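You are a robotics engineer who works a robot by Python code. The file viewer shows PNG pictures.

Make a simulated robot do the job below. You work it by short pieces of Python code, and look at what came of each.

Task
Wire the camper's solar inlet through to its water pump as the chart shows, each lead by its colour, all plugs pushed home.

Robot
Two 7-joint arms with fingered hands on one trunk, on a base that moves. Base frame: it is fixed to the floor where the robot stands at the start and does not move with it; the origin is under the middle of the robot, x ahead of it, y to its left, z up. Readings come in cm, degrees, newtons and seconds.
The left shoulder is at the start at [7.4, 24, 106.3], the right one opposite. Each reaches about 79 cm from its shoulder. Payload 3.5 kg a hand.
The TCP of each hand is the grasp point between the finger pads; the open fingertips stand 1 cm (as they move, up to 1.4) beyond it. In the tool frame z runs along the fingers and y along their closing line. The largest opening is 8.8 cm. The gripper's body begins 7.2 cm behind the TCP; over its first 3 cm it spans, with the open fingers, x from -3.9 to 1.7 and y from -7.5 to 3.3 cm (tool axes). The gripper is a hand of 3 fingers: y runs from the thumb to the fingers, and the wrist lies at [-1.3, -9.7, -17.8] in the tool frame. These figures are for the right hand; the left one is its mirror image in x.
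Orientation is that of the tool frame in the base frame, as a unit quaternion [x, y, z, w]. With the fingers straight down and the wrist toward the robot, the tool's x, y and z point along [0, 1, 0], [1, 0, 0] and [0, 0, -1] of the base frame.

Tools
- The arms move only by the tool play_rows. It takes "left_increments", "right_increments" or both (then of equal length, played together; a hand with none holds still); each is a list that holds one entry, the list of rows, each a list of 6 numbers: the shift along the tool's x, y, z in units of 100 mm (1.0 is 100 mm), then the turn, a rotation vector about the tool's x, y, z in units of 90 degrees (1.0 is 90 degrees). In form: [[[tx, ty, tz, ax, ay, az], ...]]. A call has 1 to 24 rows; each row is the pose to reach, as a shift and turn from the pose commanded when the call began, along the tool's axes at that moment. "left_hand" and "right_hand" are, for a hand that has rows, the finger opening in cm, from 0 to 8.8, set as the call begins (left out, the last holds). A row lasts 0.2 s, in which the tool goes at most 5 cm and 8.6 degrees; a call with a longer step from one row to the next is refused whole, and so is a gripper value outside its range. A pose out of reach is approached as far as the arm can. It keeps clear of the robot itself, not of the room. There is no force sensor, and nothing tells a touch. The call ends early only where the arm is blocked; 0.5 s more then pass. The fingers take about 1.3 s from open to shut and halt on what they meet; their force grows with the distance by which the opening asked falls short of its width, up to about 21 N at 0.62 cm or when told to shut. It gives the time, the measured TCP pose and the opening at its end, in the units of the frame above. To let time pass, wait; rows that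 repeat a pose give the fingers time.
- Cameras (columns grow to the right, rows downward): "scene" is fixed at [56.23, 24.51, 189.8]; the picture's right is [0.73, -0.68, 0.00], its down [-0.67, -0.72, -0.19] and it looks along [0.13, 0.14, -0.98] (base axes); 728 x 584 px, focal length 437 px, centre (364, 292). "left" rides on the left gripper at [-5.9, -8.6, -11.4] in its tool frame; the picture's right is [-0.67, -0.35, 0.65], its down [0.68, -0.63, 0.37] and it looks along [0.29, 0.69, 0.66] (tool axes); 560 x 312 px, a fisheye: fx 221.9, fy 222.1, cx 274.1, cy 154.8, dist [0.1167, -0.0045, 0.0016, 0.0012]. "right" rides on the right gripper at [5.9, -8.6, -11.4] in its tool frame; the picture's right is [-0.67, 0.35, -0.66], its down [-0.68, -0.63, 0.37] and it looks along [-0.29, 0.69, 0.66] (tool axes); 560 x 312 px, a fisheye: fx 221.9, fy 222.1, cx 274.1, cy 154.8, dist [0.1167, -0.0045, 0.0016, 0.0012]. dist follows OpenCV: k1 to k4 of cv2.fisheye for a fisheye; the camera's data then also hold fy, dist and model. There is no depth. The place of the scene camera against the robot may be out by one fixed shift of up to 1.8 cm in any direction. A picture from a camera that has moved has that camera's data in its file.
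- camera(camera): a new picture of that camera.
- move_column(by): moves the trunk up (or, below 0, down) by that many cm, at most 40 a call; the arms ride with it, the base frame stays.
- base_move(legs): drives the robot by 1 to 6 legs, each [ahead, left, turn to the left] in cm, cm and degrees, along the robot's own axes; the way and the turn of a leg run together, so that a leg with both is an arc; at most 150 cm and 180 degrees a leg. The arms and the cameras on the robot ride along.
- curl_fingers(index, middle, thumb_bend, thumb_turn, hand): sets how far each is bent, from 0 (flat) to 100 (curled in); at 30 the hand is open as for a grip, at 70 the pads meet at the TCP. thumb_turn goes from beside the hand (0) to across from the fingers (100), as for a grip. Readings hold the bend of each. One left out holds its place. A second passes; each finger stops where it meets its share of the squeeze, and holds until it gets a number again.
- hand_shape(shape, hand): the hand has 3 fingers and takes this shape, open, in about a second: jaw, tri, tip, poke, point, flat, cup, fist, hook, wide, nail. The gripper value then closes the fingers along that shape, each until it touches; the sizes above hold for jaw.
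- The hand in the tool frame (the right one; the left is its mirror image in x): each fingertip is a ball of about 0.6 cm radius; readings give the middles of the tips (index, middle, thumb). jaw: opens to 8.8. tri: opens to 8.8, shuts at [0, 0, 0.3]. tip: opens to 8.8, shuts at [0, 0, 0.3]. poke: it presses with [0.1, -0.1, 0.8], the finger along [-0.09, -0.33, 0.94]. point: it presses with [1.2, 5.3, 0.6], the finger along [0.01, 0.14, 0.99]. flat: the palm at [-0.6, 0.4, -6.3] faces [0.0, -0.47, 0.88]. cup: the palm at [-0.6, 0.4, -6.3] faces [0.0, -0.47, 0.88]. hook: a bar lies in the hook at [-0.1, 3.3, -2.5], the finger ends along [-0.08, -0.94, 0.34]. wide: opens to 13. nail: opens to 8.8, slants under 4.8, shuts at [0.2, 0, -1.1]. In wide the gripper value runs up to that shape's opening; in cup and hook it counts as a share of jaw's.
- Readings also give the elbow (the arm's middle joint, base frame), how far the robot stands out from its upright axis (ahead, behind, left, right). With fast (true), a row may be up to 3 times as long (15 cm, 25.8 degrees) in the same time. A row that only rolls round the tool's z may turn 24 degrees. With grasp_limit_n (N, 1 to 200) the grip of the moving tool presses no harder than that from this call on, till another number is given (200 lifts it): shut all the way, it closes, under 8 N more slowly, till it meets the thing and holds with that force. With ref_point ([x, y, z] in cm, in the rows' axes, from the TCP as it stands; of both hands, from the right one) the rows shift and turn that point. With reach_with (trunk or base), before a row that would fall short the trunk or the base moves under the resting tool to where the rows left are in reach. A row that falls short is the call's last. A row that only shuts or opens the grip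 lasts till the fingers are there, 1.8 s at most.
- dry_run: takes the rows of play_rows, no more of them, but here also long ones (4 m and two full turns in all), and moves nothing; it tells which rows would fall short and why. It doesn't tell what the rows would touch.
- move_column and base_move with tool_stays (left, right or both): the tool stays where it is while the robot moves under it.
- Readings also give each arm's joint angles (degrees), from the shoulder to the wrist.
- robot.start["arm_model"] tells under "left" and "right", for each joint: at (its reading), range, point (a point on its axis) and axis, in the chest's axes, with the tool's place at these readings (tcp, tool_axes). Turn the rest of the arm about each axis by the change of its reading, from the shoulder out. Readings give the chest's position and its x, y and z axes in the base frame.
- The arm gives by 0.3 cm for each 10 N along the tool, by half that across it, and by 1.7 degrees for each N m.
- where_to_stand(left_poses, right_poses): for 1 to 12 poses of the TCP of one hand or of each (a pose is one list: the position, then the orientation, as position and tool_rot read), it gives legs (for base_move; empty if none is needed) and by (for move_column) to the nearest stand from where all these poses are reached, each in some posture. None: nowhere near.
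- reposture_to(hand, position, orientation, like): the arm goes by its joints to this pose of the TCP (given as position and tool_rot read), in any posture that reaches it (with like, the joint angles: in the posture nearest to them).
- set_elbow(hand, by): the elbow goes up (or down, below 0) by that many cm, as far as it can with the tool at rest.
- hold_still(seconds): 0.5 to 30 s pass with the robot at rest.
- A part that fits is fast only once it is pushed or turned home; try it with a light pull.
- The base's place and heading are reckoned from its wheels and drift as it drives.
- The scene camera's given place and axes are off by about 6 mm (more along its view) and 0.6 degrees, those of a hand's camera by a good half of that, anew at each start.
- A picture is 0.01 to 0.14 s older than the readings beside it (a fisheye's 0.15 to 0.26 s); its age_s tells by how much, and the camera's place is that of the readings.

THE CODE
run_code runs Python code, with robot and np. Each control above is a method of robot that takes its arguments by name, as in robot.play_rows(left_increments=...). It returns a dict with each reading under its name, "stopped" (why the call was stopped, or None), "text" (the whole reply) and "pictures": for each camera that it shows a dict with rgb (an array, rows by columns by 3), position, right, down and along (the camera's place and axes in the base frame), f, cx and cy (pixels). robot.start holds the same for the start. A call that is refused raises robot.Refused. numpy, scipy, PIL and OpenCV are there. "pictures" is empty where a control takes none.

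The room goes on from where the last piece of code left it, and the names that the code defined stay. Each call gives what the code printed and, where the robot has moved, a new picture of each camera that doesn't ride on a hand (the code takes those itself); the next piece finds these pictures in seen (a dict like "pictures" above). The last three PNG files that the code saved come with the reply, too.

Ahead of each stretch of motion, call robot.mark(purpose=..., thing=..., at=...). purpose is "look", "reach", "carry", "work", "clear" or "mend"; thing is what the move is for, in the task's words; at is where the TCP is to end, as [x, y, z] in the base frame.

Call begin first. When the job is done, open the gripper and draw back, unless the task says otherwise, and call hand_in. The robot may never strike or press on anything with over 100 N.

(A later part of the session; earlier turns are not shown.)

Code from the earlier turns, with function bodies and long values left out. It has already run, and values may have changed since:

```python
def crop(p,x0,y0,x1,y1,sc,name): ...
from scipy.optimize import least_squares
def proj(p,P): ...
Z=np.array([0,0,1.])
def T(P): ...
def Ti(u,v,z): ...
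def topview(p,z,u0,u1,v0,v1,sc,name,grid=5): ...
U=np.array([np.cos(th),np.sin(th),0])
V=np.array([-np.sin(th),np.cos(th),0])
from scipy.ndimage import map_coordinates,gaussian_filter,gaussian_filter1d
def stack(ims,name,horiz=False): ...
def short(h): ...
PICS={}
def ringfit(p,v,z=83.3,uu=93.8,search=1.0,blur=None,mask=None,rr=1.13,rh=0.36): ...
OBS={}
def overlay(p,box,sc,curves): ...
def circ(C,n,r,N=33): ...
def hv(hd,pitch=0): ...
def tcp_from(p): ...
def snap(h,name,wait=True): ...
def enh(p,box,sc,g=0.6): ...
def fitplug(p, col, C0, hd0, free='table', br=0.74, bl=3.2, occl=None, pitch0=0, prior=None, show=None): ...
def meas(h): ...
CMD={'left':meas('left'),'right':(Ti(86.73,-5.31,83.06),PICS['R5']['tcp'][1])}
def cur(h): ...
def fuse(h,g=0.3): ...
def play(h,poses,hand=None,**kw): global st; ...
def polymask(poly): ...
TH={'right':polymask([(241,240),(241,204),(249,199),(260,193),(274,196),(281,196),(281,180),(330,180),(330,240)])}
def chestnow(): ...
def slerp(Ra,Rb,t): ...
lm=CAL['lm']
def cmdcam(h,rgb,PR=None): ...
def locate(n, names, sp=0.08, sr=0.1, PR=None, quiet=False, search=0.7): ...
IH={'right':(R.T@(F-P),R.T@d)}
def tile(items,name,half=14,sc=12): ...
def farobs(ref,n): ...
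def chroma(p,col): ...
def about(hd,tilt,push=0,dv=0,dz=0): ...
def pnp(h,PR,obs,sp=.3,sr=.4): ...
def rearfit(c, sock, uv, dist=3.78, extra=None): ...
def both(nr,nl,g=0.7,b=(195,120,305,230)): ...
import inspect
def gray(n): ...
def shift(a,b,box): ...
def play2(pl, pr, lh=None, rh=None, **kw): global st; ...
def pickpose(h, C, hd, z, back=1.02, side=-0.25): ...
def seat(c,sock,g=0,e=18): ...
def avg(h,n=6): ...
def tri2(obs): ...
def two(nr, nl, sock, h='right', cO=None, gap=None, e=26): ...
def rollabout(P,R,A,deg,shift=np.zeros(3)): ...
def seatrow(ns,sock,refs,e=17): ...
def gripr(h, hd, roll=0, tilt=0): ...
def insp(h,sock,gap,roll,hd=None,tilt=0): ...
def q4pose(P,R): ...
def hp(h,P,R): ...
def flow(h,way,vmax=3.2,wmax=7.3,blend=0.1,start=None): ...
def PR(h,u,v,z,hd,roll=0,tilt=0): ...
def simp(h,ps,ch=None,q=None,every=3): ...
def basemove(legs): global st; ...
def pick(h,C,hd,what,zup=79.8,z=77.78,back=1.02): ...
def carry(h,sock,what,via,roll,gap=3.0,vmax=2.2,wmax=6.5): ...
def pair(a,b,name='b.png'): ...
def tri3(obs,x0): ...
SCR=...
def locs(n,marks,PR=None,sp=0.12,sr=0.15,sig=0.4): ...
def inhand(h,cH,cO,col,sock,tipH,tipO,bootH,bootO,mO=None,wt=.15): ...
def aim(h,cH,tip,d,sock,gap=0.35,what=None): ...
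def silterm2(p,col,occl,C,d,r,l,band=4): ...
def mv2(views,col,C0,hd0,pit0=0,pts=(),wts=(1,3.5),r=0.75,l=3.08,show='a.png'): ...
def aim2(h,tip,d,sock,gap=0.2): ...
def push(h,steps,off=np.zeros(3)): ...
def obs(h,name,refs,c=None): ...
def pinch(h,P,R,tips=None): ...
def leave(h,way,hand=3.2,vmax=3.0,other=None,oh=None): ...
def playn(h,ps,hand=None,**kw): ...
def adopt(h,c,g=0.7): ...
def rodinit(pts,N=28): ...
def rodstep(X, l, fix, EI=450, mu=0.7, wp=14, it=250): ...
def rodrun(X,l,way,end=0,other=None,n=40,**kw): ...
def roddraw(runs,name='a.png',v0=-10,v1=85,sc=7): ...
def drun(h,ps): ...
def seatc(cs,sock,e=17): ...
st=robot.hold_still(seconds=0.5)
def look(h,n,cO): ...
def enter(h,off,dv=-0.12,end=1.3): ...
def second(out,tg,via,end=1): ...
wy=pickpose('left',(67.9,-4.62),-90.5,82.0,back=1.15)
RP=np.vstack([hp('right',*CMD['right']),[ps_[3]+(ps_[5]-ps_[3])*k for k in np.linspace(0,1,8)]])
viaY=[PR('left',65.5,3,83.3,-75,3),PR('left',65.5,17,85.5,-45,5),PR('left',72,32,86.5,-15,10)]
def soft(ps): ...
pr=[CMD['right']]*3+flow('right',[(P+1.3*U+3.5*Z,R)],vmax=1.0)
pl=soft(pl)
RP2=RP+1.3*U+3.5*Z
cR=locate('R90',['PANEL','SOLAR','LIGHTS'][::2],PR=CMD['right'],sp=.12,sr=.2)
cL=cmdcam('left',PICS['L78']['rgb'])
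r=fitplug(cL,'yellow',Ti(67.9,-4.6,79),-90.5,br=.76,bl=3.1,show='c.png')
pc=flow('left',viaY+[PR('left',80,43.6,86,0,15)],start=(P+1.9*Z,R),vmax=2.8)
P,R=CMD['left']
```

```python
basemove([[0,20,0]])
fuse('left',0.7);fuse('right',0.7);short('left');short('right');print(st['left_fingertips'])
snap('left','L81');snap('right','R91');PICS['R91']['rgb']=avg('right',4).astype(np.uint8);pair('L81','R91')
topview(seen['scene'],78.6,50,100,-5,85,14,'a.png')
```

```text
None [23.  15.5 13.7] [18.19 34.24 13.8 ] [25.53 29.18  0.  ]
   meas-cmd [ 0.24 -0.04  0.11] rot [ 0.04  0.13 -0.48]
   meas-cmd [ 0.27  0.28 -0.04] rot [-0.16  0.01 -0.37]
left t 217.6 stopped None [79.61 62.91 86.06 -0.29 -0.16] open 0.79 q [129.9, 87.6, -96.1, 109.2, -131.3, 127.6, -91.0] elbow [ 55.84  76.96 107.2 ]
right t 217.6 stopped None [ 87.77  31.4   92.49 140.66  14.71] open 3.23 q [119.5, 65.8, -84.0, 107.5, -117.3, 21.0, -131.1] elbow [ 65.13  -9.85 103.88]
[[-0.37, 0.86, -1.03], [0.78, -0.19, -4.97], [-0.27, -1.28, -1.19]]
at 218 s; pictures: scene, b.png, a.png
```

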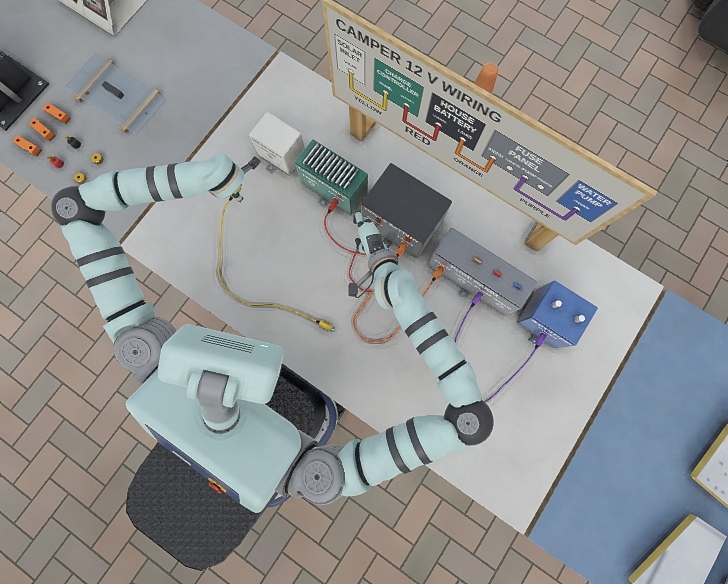

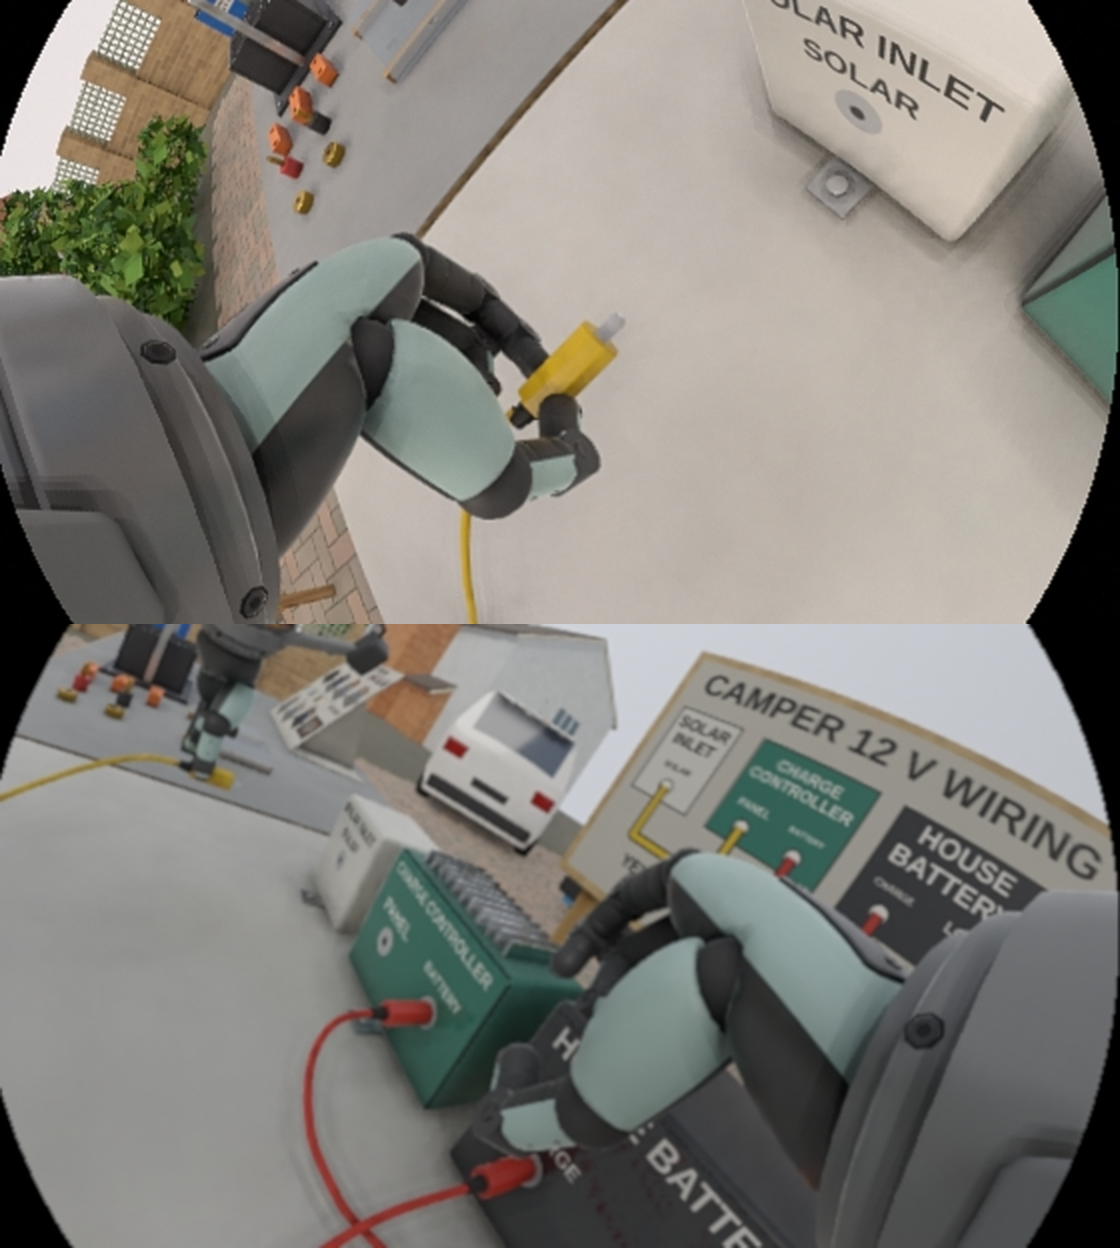

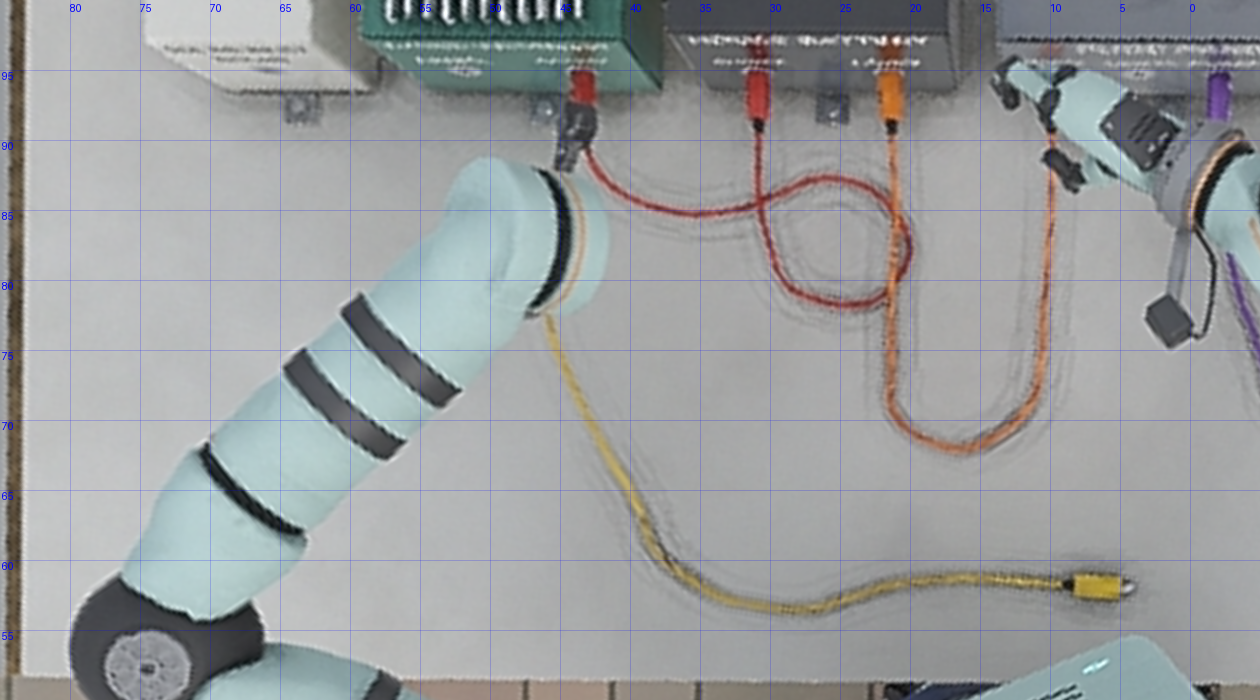

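```python
cL=cmdcam('left',PICS['L81']['rgb'],meas('left'));cR=cmdcam('right',PICS['R91']['rgb'],meas('right'))
O={}
for nm,c,k in(('L',cL,'SOLAR'),('R',cR,'PANEL'),('R',cR,'SOLAR')):
    t=T(lm[k]);q,x,e=ringfit(c,t[1],t[2],uu=t[0],search=0.9) if k!='SOLAR' else (None,None,None)
    print(nm,k,proj(c,lm[k]),q,x)
ims=[]
for c,k,e in((cL,'SOLAR',22),(cR,'SOLAR',12),(cR,'PANEL',12)):
    q=proj(c,lm[k]).astype(int);b=(q[0]-e,q[1]-e,q[0]+e,q[1]+e);ims.append(overlay(enh(c,b,1,1.5),b,230/e,[(circ(lm[k],U,1.11),(255,0,0))]))
stack(ims,'a.png',True)
print(proj(cL,SCR['solar']));tile([('L81',(419,93))],'c.png')
stack([seat(cR,'BATTERY',e=14),seat(cR,'CHARGE',e=14)],'b.png',True)
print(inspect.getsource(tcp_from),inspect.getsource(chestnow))
```

```text
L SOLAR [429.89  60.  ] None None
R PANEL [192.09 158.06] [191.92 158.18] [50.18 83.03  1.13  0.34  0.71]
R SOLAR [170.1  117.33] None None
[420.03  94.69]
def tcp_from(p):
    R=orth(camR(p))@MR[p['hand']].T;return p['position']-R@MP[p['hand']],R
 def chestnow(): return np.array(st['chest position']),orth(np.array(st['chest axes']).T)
at 218 s; pictures: a.png, c.png, b.png
```

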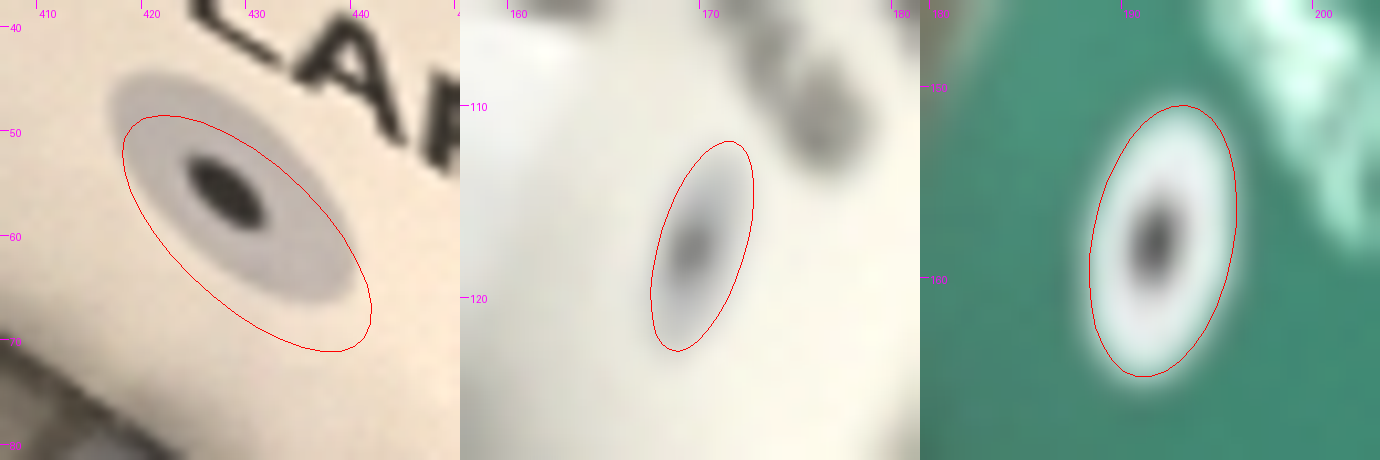

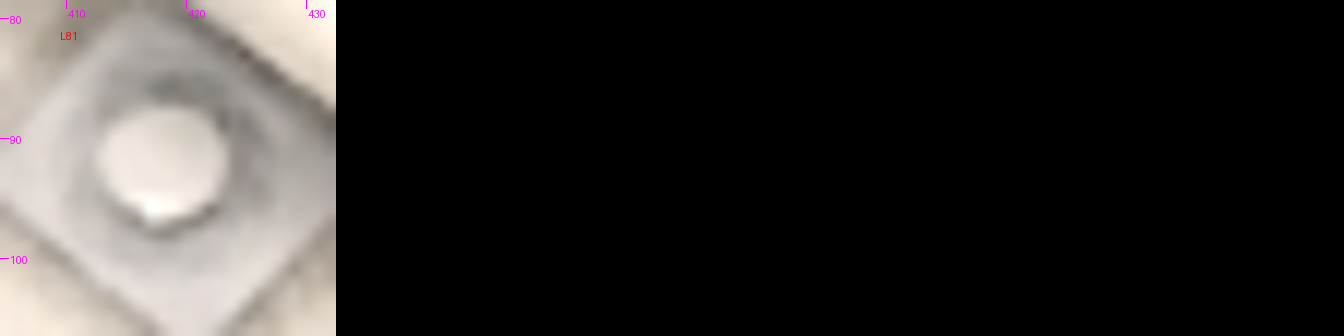

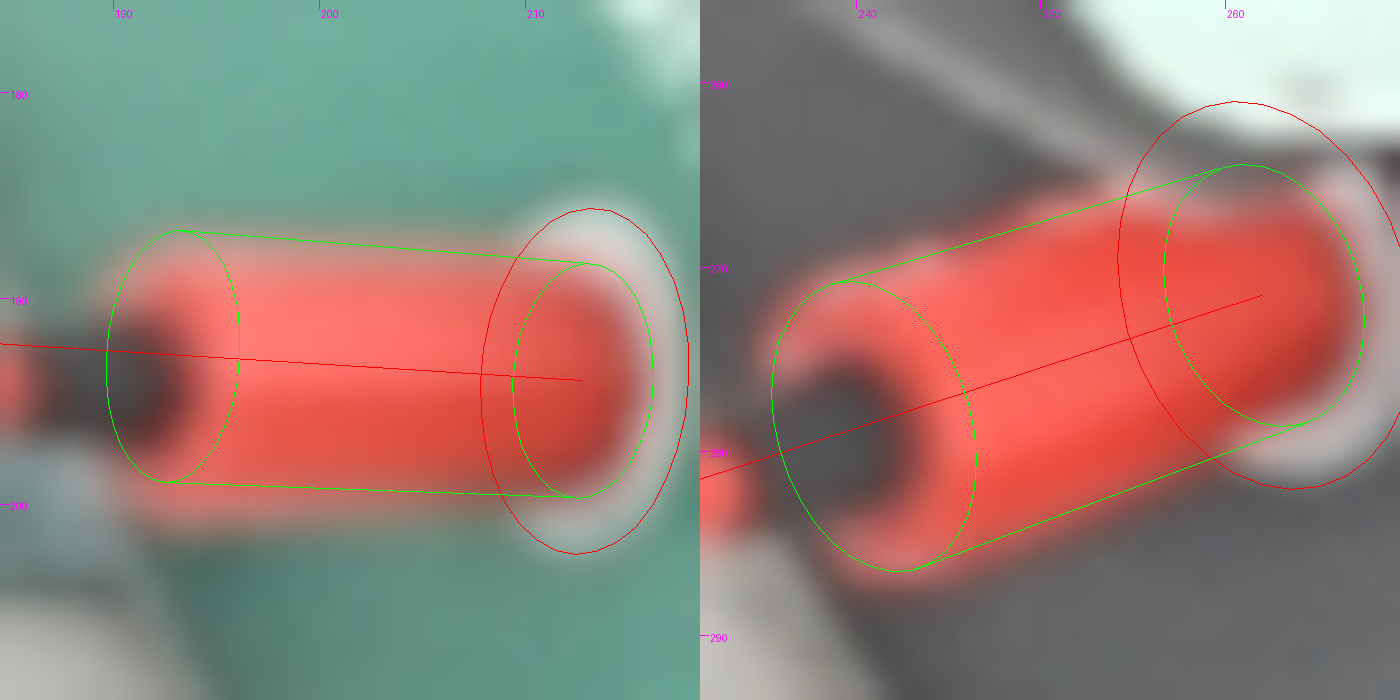

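```python
c81=locs('L81',[(lm['SOLAR'],(428.1,55.9)),('solar',(418.2,91.8))],PR=meas('left'),sp=.25)
IH['left']=(np.array([-2.58,-0.2,-1.1]),np.array([-1,0.01,0.03]))
P1,R1=insp('left','SOLAR',3,15);P1=P1+0.25*V
playn('left',soft(flow('left',[(P1,R1)],vmax=2.0)));fuse('left',0);print(st['left_fingertips'])
snap('left','L82');cR=obs('right','R92',['PANEL'],dict(tcp=meas('right')));pair('L82','R92')
C=look('left','L82',cR)
```

```text
L81 true-CMD [-0.02 -0.18 -0.32] rot [-0.02 -0.01 -0.02] res [-0.18  0.18  0.26 -0.15]
left t 220.6 stopped None [87.88 63.75 81.87 -0.11  1.81] open 0.73 q [121.1, 77.2, -94.9, 90.8, -130.6, 115.8, -91.2] elbow [ 60.58  73.8  104.93]
   meas-cmd [-0.18  0.26 -0.01] rot [-0.02 -0.02 -0.2 ]
[[-0.29, 0.76, -1.1], [0.78, -0.19, -4.97], [-0.11, -1.43, -1.04]]
R92 shift [ 0.01 -0.02 -0.02] rot [-0.01 -0.   -0.01] res [0.   0.01]
{'solar': array([355.2, 157. ]), 'ctl': array([511.6, 350.3]), 'bat': array([616.9, 515.2]), 'fuse': array([677.3, 621.8]), 'pump': array([707.2, 677.7])}
at 221 s; pictures: scene, b.png, a.png, c.png
```

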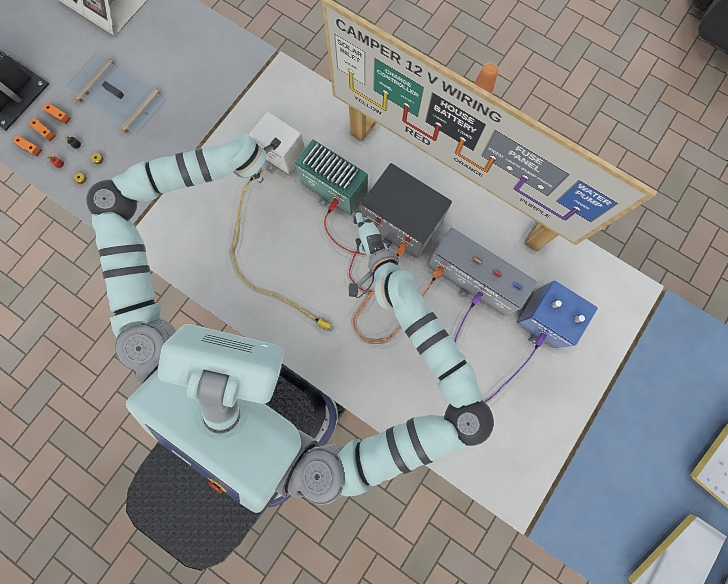

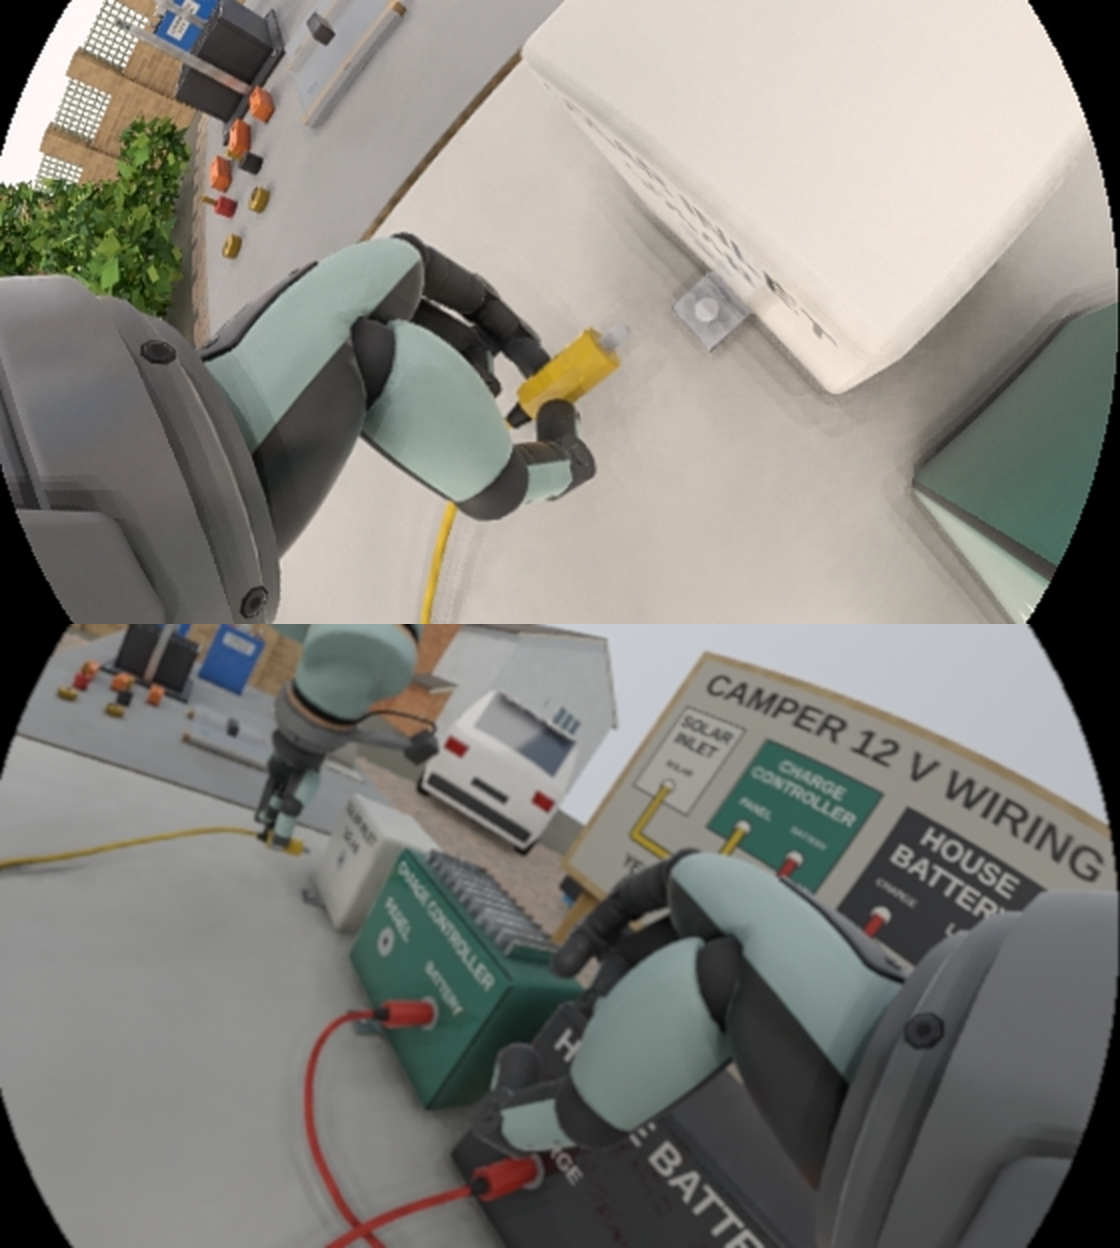

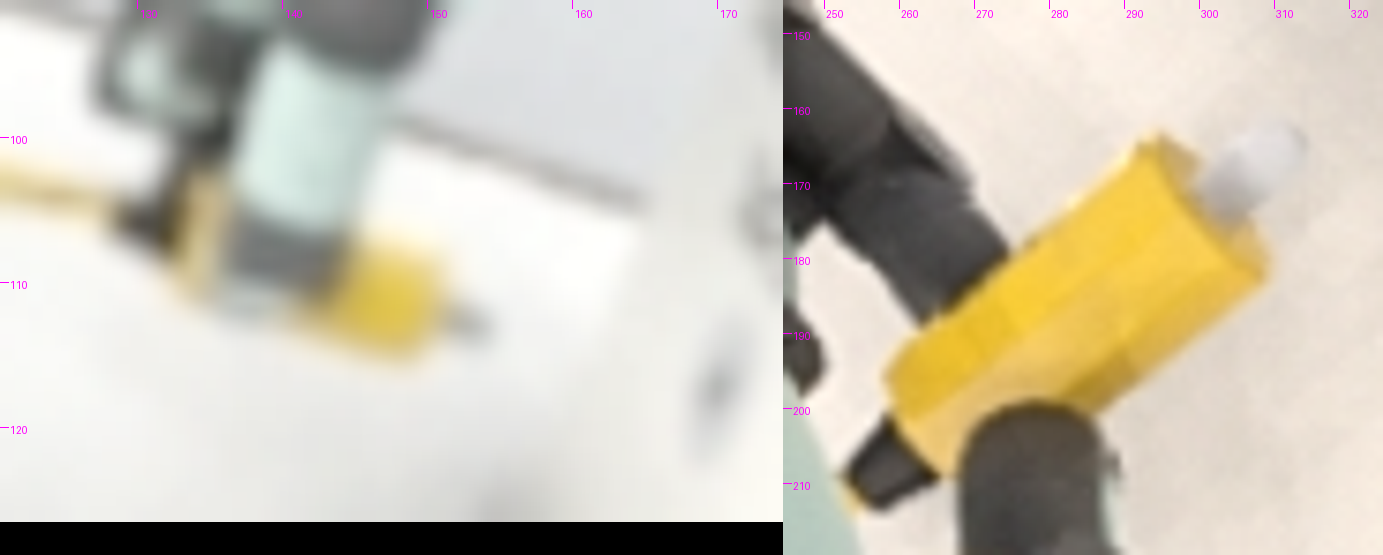

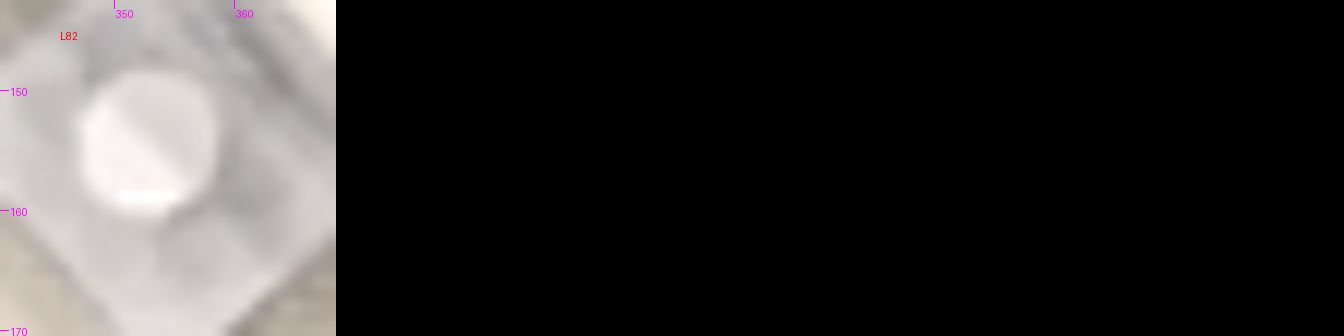

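```python
DRIFT=Ti(0,-0.25,0)
def hole(c,k,e=4):
    g=c['rgb'].astype(float).mean(2);q=proj(c,lm[k]);x0,y0=q.round().astype(int);Y,X=np.mgrid[y0-e:y0+e+1,x0-e:x0+e+1];w=g[y0-e:y0+e+1,x0-e:x0+e+1]
    f=lambda x:(x[0]+x[1]*(X-x0)+x[2]*(Y-y0)-x[3]*np.exp(-(x[6]*(X-x[4])**2+x[7]*(Y-x[5])**2+x[8]*(X-x[4])*(Y-x[5])))-w).ravel()
    x=least_squares(f,[w.max(),0,0,w.max()-w.min(),q[0],q[1],.3,.15,0]).x;return x[4:6]
hs=hole(cR,'SOLAR');hp_=OBS['R92','PANEL'];print(hs,proj(cR,lm['SOLAR']))
Pm,Rm=meas('right');cR=locs('R92',[(lm['SOLAR'],hs),(lm['PANEL'],hp_)],PR=(Pm+DRIFT,Rm),sig=.15)
Pm,Rm=meas('left');cH=locs('L82',[('solar',(352.9,154.3))],PR=(Pm+DRIFT,Rm));Sk=lm['SOLAR']
mO=polymask([(134.5,111),(136,103),(138,94),(149,95),(145,108),(143,112),(140,113),(135,113)])
F,d=mv2([(cH,TH['left']),(cR,mO)],'yellow',C,-5,0,wts=(1,2),pts=[(cH,0.9,(313.2,163.6),.4),(cH,-4.1,(254.0,210.5),.5),(cR,-4.1,(128.2,105.2),.25),(cR,0.9,(154.4,113.4),.25)])
Pc,Rc=cH['tcp'];print('tip-socket',T(F+d*.9-Sk),'in hand',Rc.T@(F-Pc),Rc.T@d)
m,l=pinch('left',Pc,Rc);print('pinch',T(m-Sk),T(l),'axis at pinch',T(F+d*((m-F)@d)-Sk),'line.d',(l@d/np.linalg.norm(l)).round(3))
```

```text
[170.11 117.43] [170.19 117.39]
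R92 true-CMD [-0.04  0.05  0.02] rot [ 0.02  0.01 -0.03] res [ 0.06  0.05 -0.06 -0.06]
L82 true-CMD [-0.19 -0.02 -0.02] rot [-0.  0. -0.] res [0.01 0.02]
C [88.6  63.67 82.94] hd,pitch [-2.99 -1.66] dil [ 0.16 -0.35]
tip-socket [-3.29 -0.04 -0.19] in hand [-2.48 -0.37 -0.9 ] [-1.   -0.03  0.07]
pinch [-6.47  0.1  -0.09] [ 0.21  2.13 -0.5 ] axis at pinch [-6.47  0.12 -0.1 ] line.d 0.051
at 221 s; pictures: a.png
```

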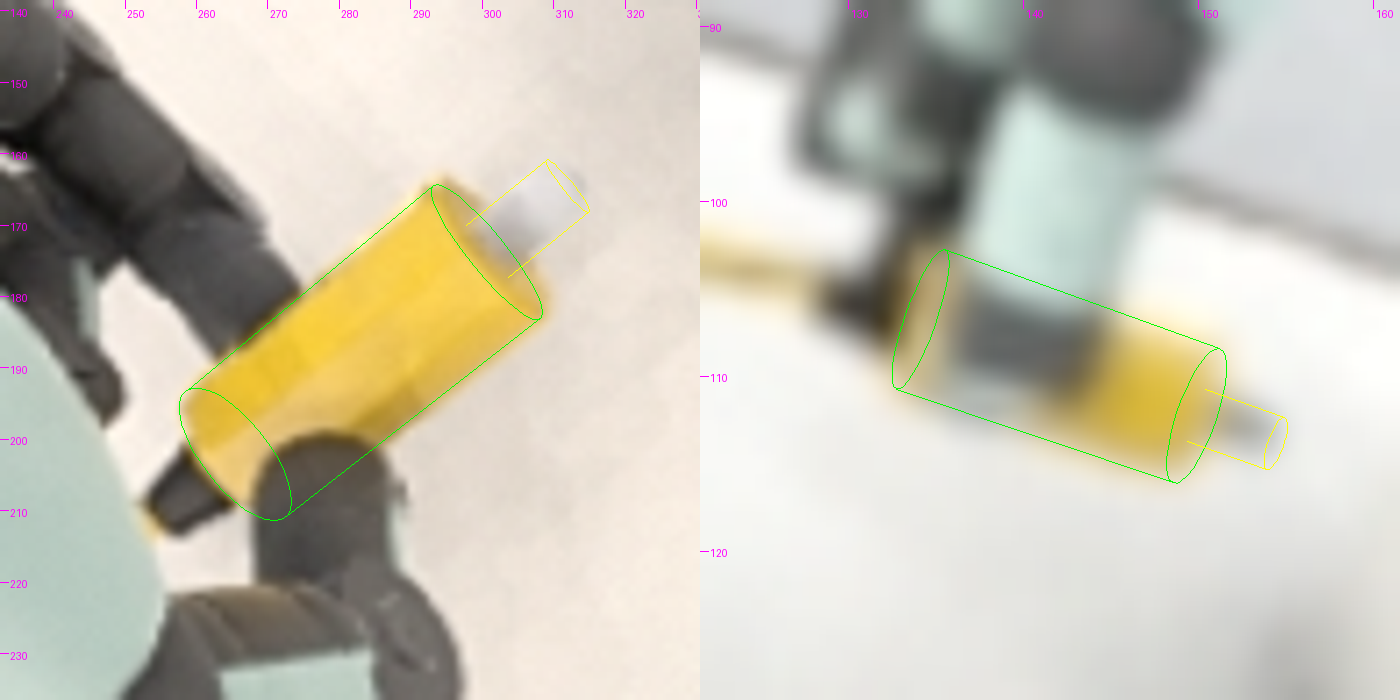

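```python
aim('left',cH,Sk+Ti(-3.26,-.07,-.13),hv(-4.2,-1.0),'SOLAR',gap=0.3)
snap('left','L83');cR=obs('right','R93',['PANEL'],cR)
Pm,Rm=meas('left');m,l=pinch('left',Pm+DRIFT,Rm);print('pinch',T(m-Sk),T(l))
two('L83','R93','SOLAR',h='left',cO=cR,e=20)
```

```text
left 7 every row is in reach
left t 222.0 stopped None [90.85 63.58 81.95  4.09  2.81] open 0.73 q [120.7, 71.7, -95.0, 81.6, -130.5, 116.0, -90.7] elbow [ 62.5   71.9  104.54]
   meas-cmd [-0.06  0.06 -0.11] rot [ 0.24 -0.11 -0.19]
[[-0.29, 0.76, -1.1], [0.78, -0.19, -4.97], [-0.2, -1.4, -1.05]] fk-cmd [-0.37 -0.03  0.23 -0.08  0.27]
R93 shift [-0.  0.  0.] rot [ 0. -0.  0.] res [ 0. -0.]
pinch [-3.35 -0.21 -0.1 ] [-0.03  2.1  -0.5 ]
at 222 s; pictures: scene, a.png
```

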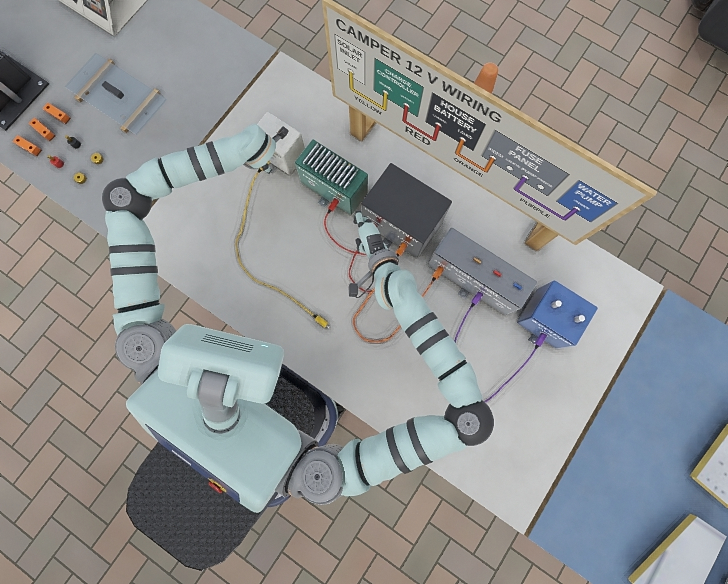

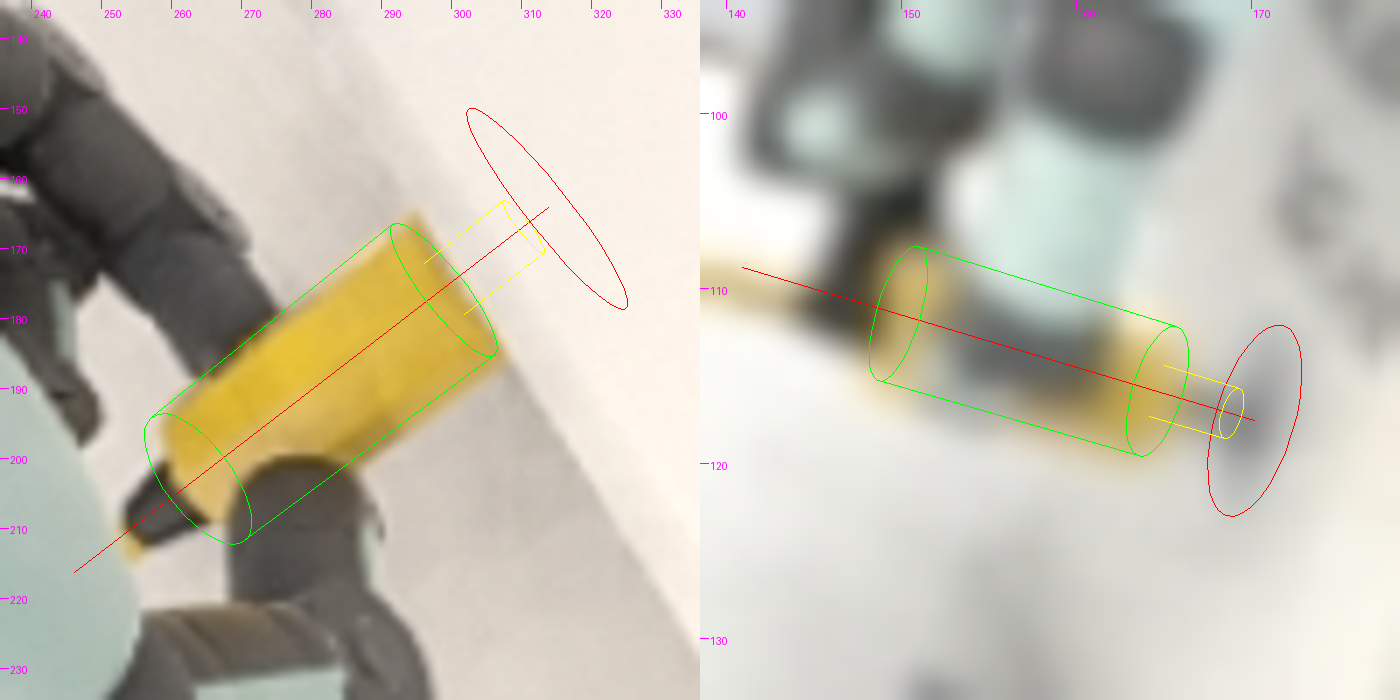

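```python
pair('L82','L83')
c81=locs('L81',[(lm['SOLAR'],(428.1,55.9)),('solar',(418.2,91.8))],PR=(PICS['L81']['tcp'][0]+DRIFT,PICS['L81']['tcp'][1]),sp=.15,sr=.3)
tile([('L81',(512,150)),('L82',(458,241)),('L81',(195,38)),('L82',(156,61))],'a.png')
```

```text
L81 true-CMD [-11.28  -0.85   3.82] rot [-0.05 -0.06 -0.07] res [-0.16  0.19  0.25 -0.18]
at 222 s; pictures: b.png, a.png
```

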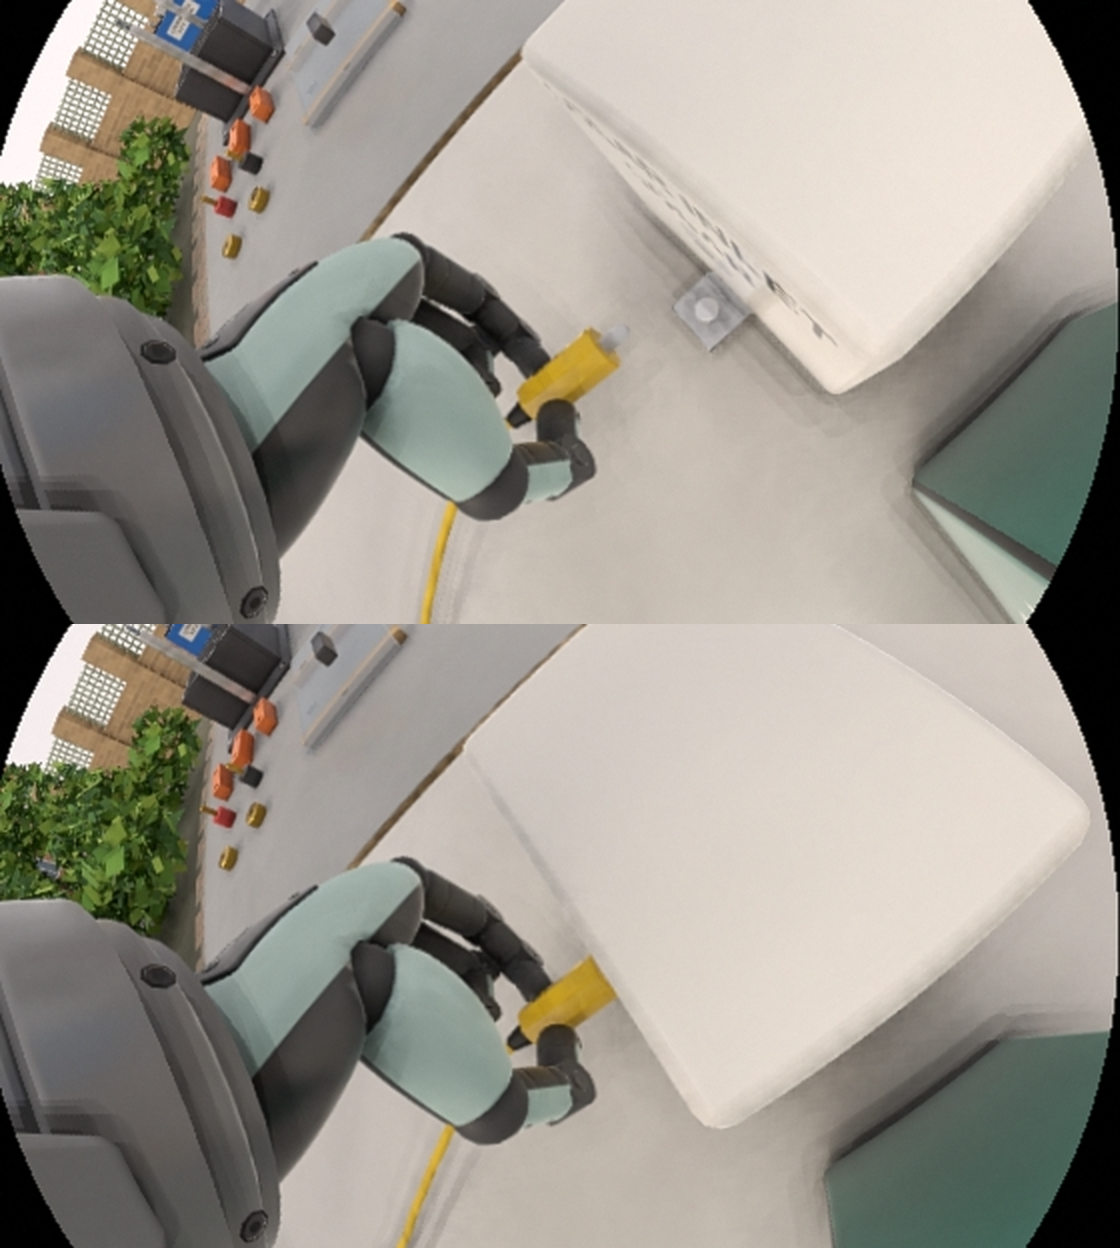

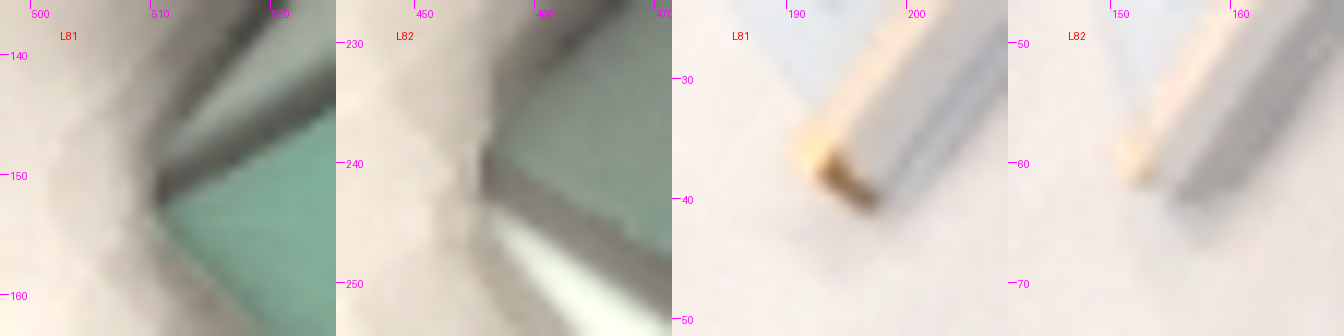

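```python
def vprofile(c,z,us,v0,v1,ch=None):
    vs=np.arange(v0,v1,0.02);uu,vv=np.meshgrid(us,vs);q=proj(c,uu[...,None]*U+vv[...,None]*V+z*Z)
    g=c['rgb'].astype(float);g=g.mean(2) if ch is None else g[...,1]-g[...,0]
    return vs,map_coordinates(g,[q[...,1],q[...,0]],order=1).mean(1)
P,R=CMD['left'];c83=cmdcam('left',PICS['L83']['rgb'],(P+Ti(-.19,-.02,-.02),R))
def edge(c,z,us,v0,v1,ch=None,sign=1):
    vs,p=vprofile(c,z,us,v0,v1,ch);g=sign*np.gradient(gaussian_filter1d(p,2));i=np.argmax(g[5:-5])+5;w=np.maximum(g[i-5:i+6]-g[i]*.5,0);return round(float((vs[i-5:i+6]*w).sum()/w.sum()),3),round(float(g[i]),2)
for nm,c in(('L82',cH),('L83',c83)):
    print(nm,'ctl',[edge(c,78.35,np.arange(u,u+2,.1),53,56.5) for u in(95.5,97.5,99.5)],'solar',[edge(c,88.5,np.arange(u,u+1,.05),56.5,59.5) for u in(95.3,96.3,97.3)])
for nm,c in(('a',cH),('b',c83)): topview(c,78.35,90,104,50,62,45,nm+'.png',grid=2)
```

```text
L82 ctl [(54.671, 3.09), (54.646, 3.66), (54.615, 3.98)] solar [(58.052, 14.8), (58.051, 9.93), (56.616, 5.74)]
L83 ctl [(54.812, 3.6), (54.799, 3.52), (54.786, 3.75)] solar [(58.158, 7.73), (58.158, 12.33), (58.159, 13.86)]
at 222 s; pictures: a.png, b.png
```

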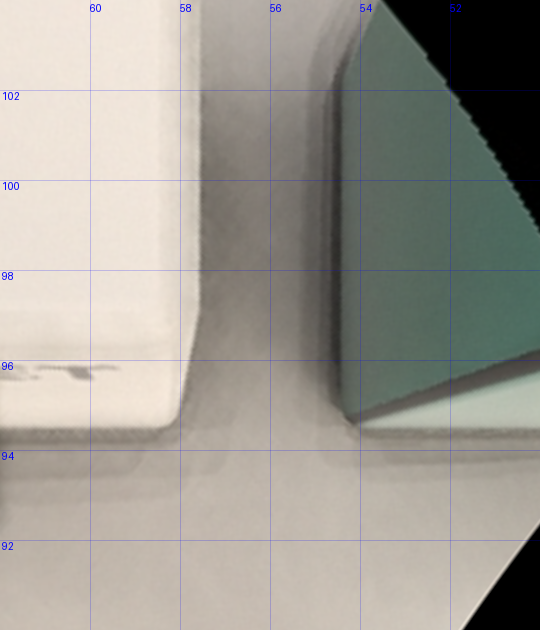

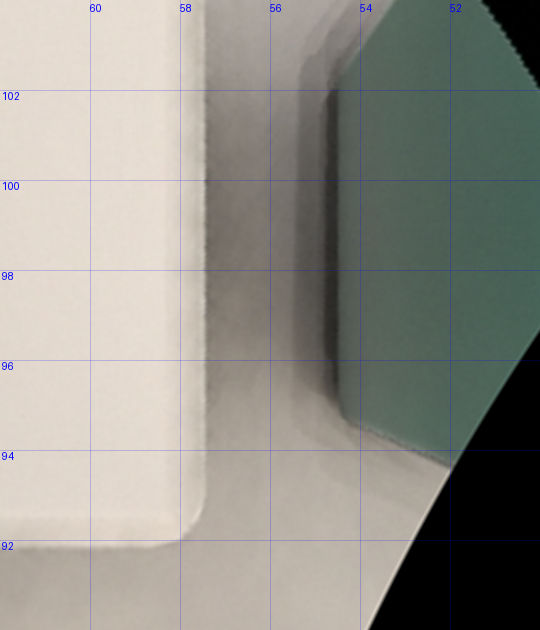

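```python
Pt=P+Ti(-.12,-.15,-.08);cH=cmdcam('left',PICS['L83']['rgb'],(Pt,R));cH['tcp']=(Pt,R)
mH=TH['left']|polymask([(275,135),(345,135),(345,240),(339,236),(307.0,186),(294,165)])
mO=polymask([(151,116),(152.5,108),(154,99),(165,100),(162,112),(160,117),(157,118),(151,118)])
F,d=mv2([(cH,mH),(cR,mO)],'yellow',Sk-2.7*U,-2,0,wts=(1,2),pts=[(cH,-4.1,(254.5,210.3),.5),(cR,-4.1,(144.3,110.7),.25)])
Pc,Rc=cH['tcp'];print('tip-socket',T(F+d*.9-Sk),'in hand',Rc.T@(F-Pc),Rc.T@d)
m,l=pinch('left',Pc,Rc);print('pinch',T(m-Sk),T(l),'axis at pinch',T(F+d*((m-F)@d)-Sk),'line.d',(l@d/np.linalg.norm(l)).round(3))
```

```text
C [91.57 63.37 83.02] hd,pitch [-1.47  1.39] dil [-0.1 -0. ]
tip-socket [-0.32 -0.27  0.01] in hand [-2.42 -0.54 -0.96] [-1.   -0.09  0.05]
pinch [-3.4  -0.17 -0.07] [-0.03  2.1  -0.51] axis at pinch [-3.4  -0.19 -0.07] line.d -0.047
at 222 s; pictures: a.png
```

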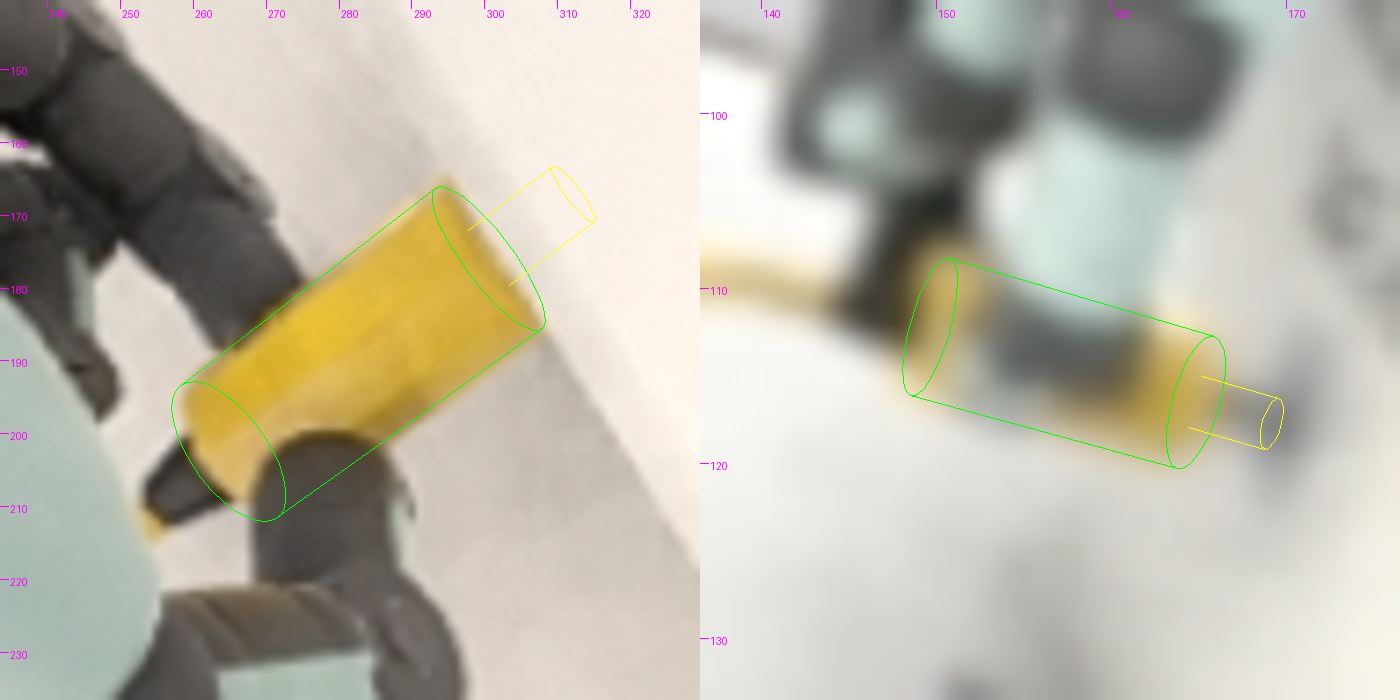

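```python
aim2('left',Sk+Ti(-0.3,-.23,-0.02),hv(-1.5,0.5),'SOLAR',gap=0.17)
snap('left','L84');cR=obs('right','R94',['PANEL'],cR)
Pm,Rm=meas('left');m,l=pinch('left',Pm+DRIFT,Rm);print('pinch',T(m-Sk),T(l))
P,R=CMD['left'];c=cmdcam('left',PICS['L84']['rgb'],(P+Ti(-.12,-.15,-.08),R))
print('ctl (54.645)',[edge(c,78.35,np.arange(u,u+2,.1),53,56.5) for u in(95.5,97.5,99.5)],'solar (58.05)',[edge(c,88.5,np.arange(u,u+1,.05),56.5,59.5) for u in(95.3,96.3,97.3)])
two('L84','R94','SOLAR',h='left',cO=cR,e=20)
```

```text
left t 222.7 stopped None [90.96 63.73 81.99  5.59  2.31] open 0.73 q [120.8, 71.1, -95.2, 79.9, -130.1, 116.7, -91.1] elbow [ 62.83  71.59 104.56]
   meas-cmd [ 0.07  0.06 -0.11] rot [-0.18 -0.12 -0.37]
[[-0.29, 0.76, -1.1], [0.78, -0.19, -4.97], [-0.2, -1.4, -1.05]] fk-cmd [-0.28 -0.01  0.27 -0.28  0.29]
R94 shift [ 0. -0. -0.] rot [-0. -0. -0.] res [-0.  0.]
pinch [-3.08 -0.05 -0.05] [-0.08  2.1  -0.51]
ctl (54.645) [(54.841, 2.99), (54.885, 3.18), (54.91, 3.43)] solar (58.05) [(58.173, 5.45), (58.194, 9.94), (58.21, 12.75)]
at 223 s; pictures: scene, a.png
```

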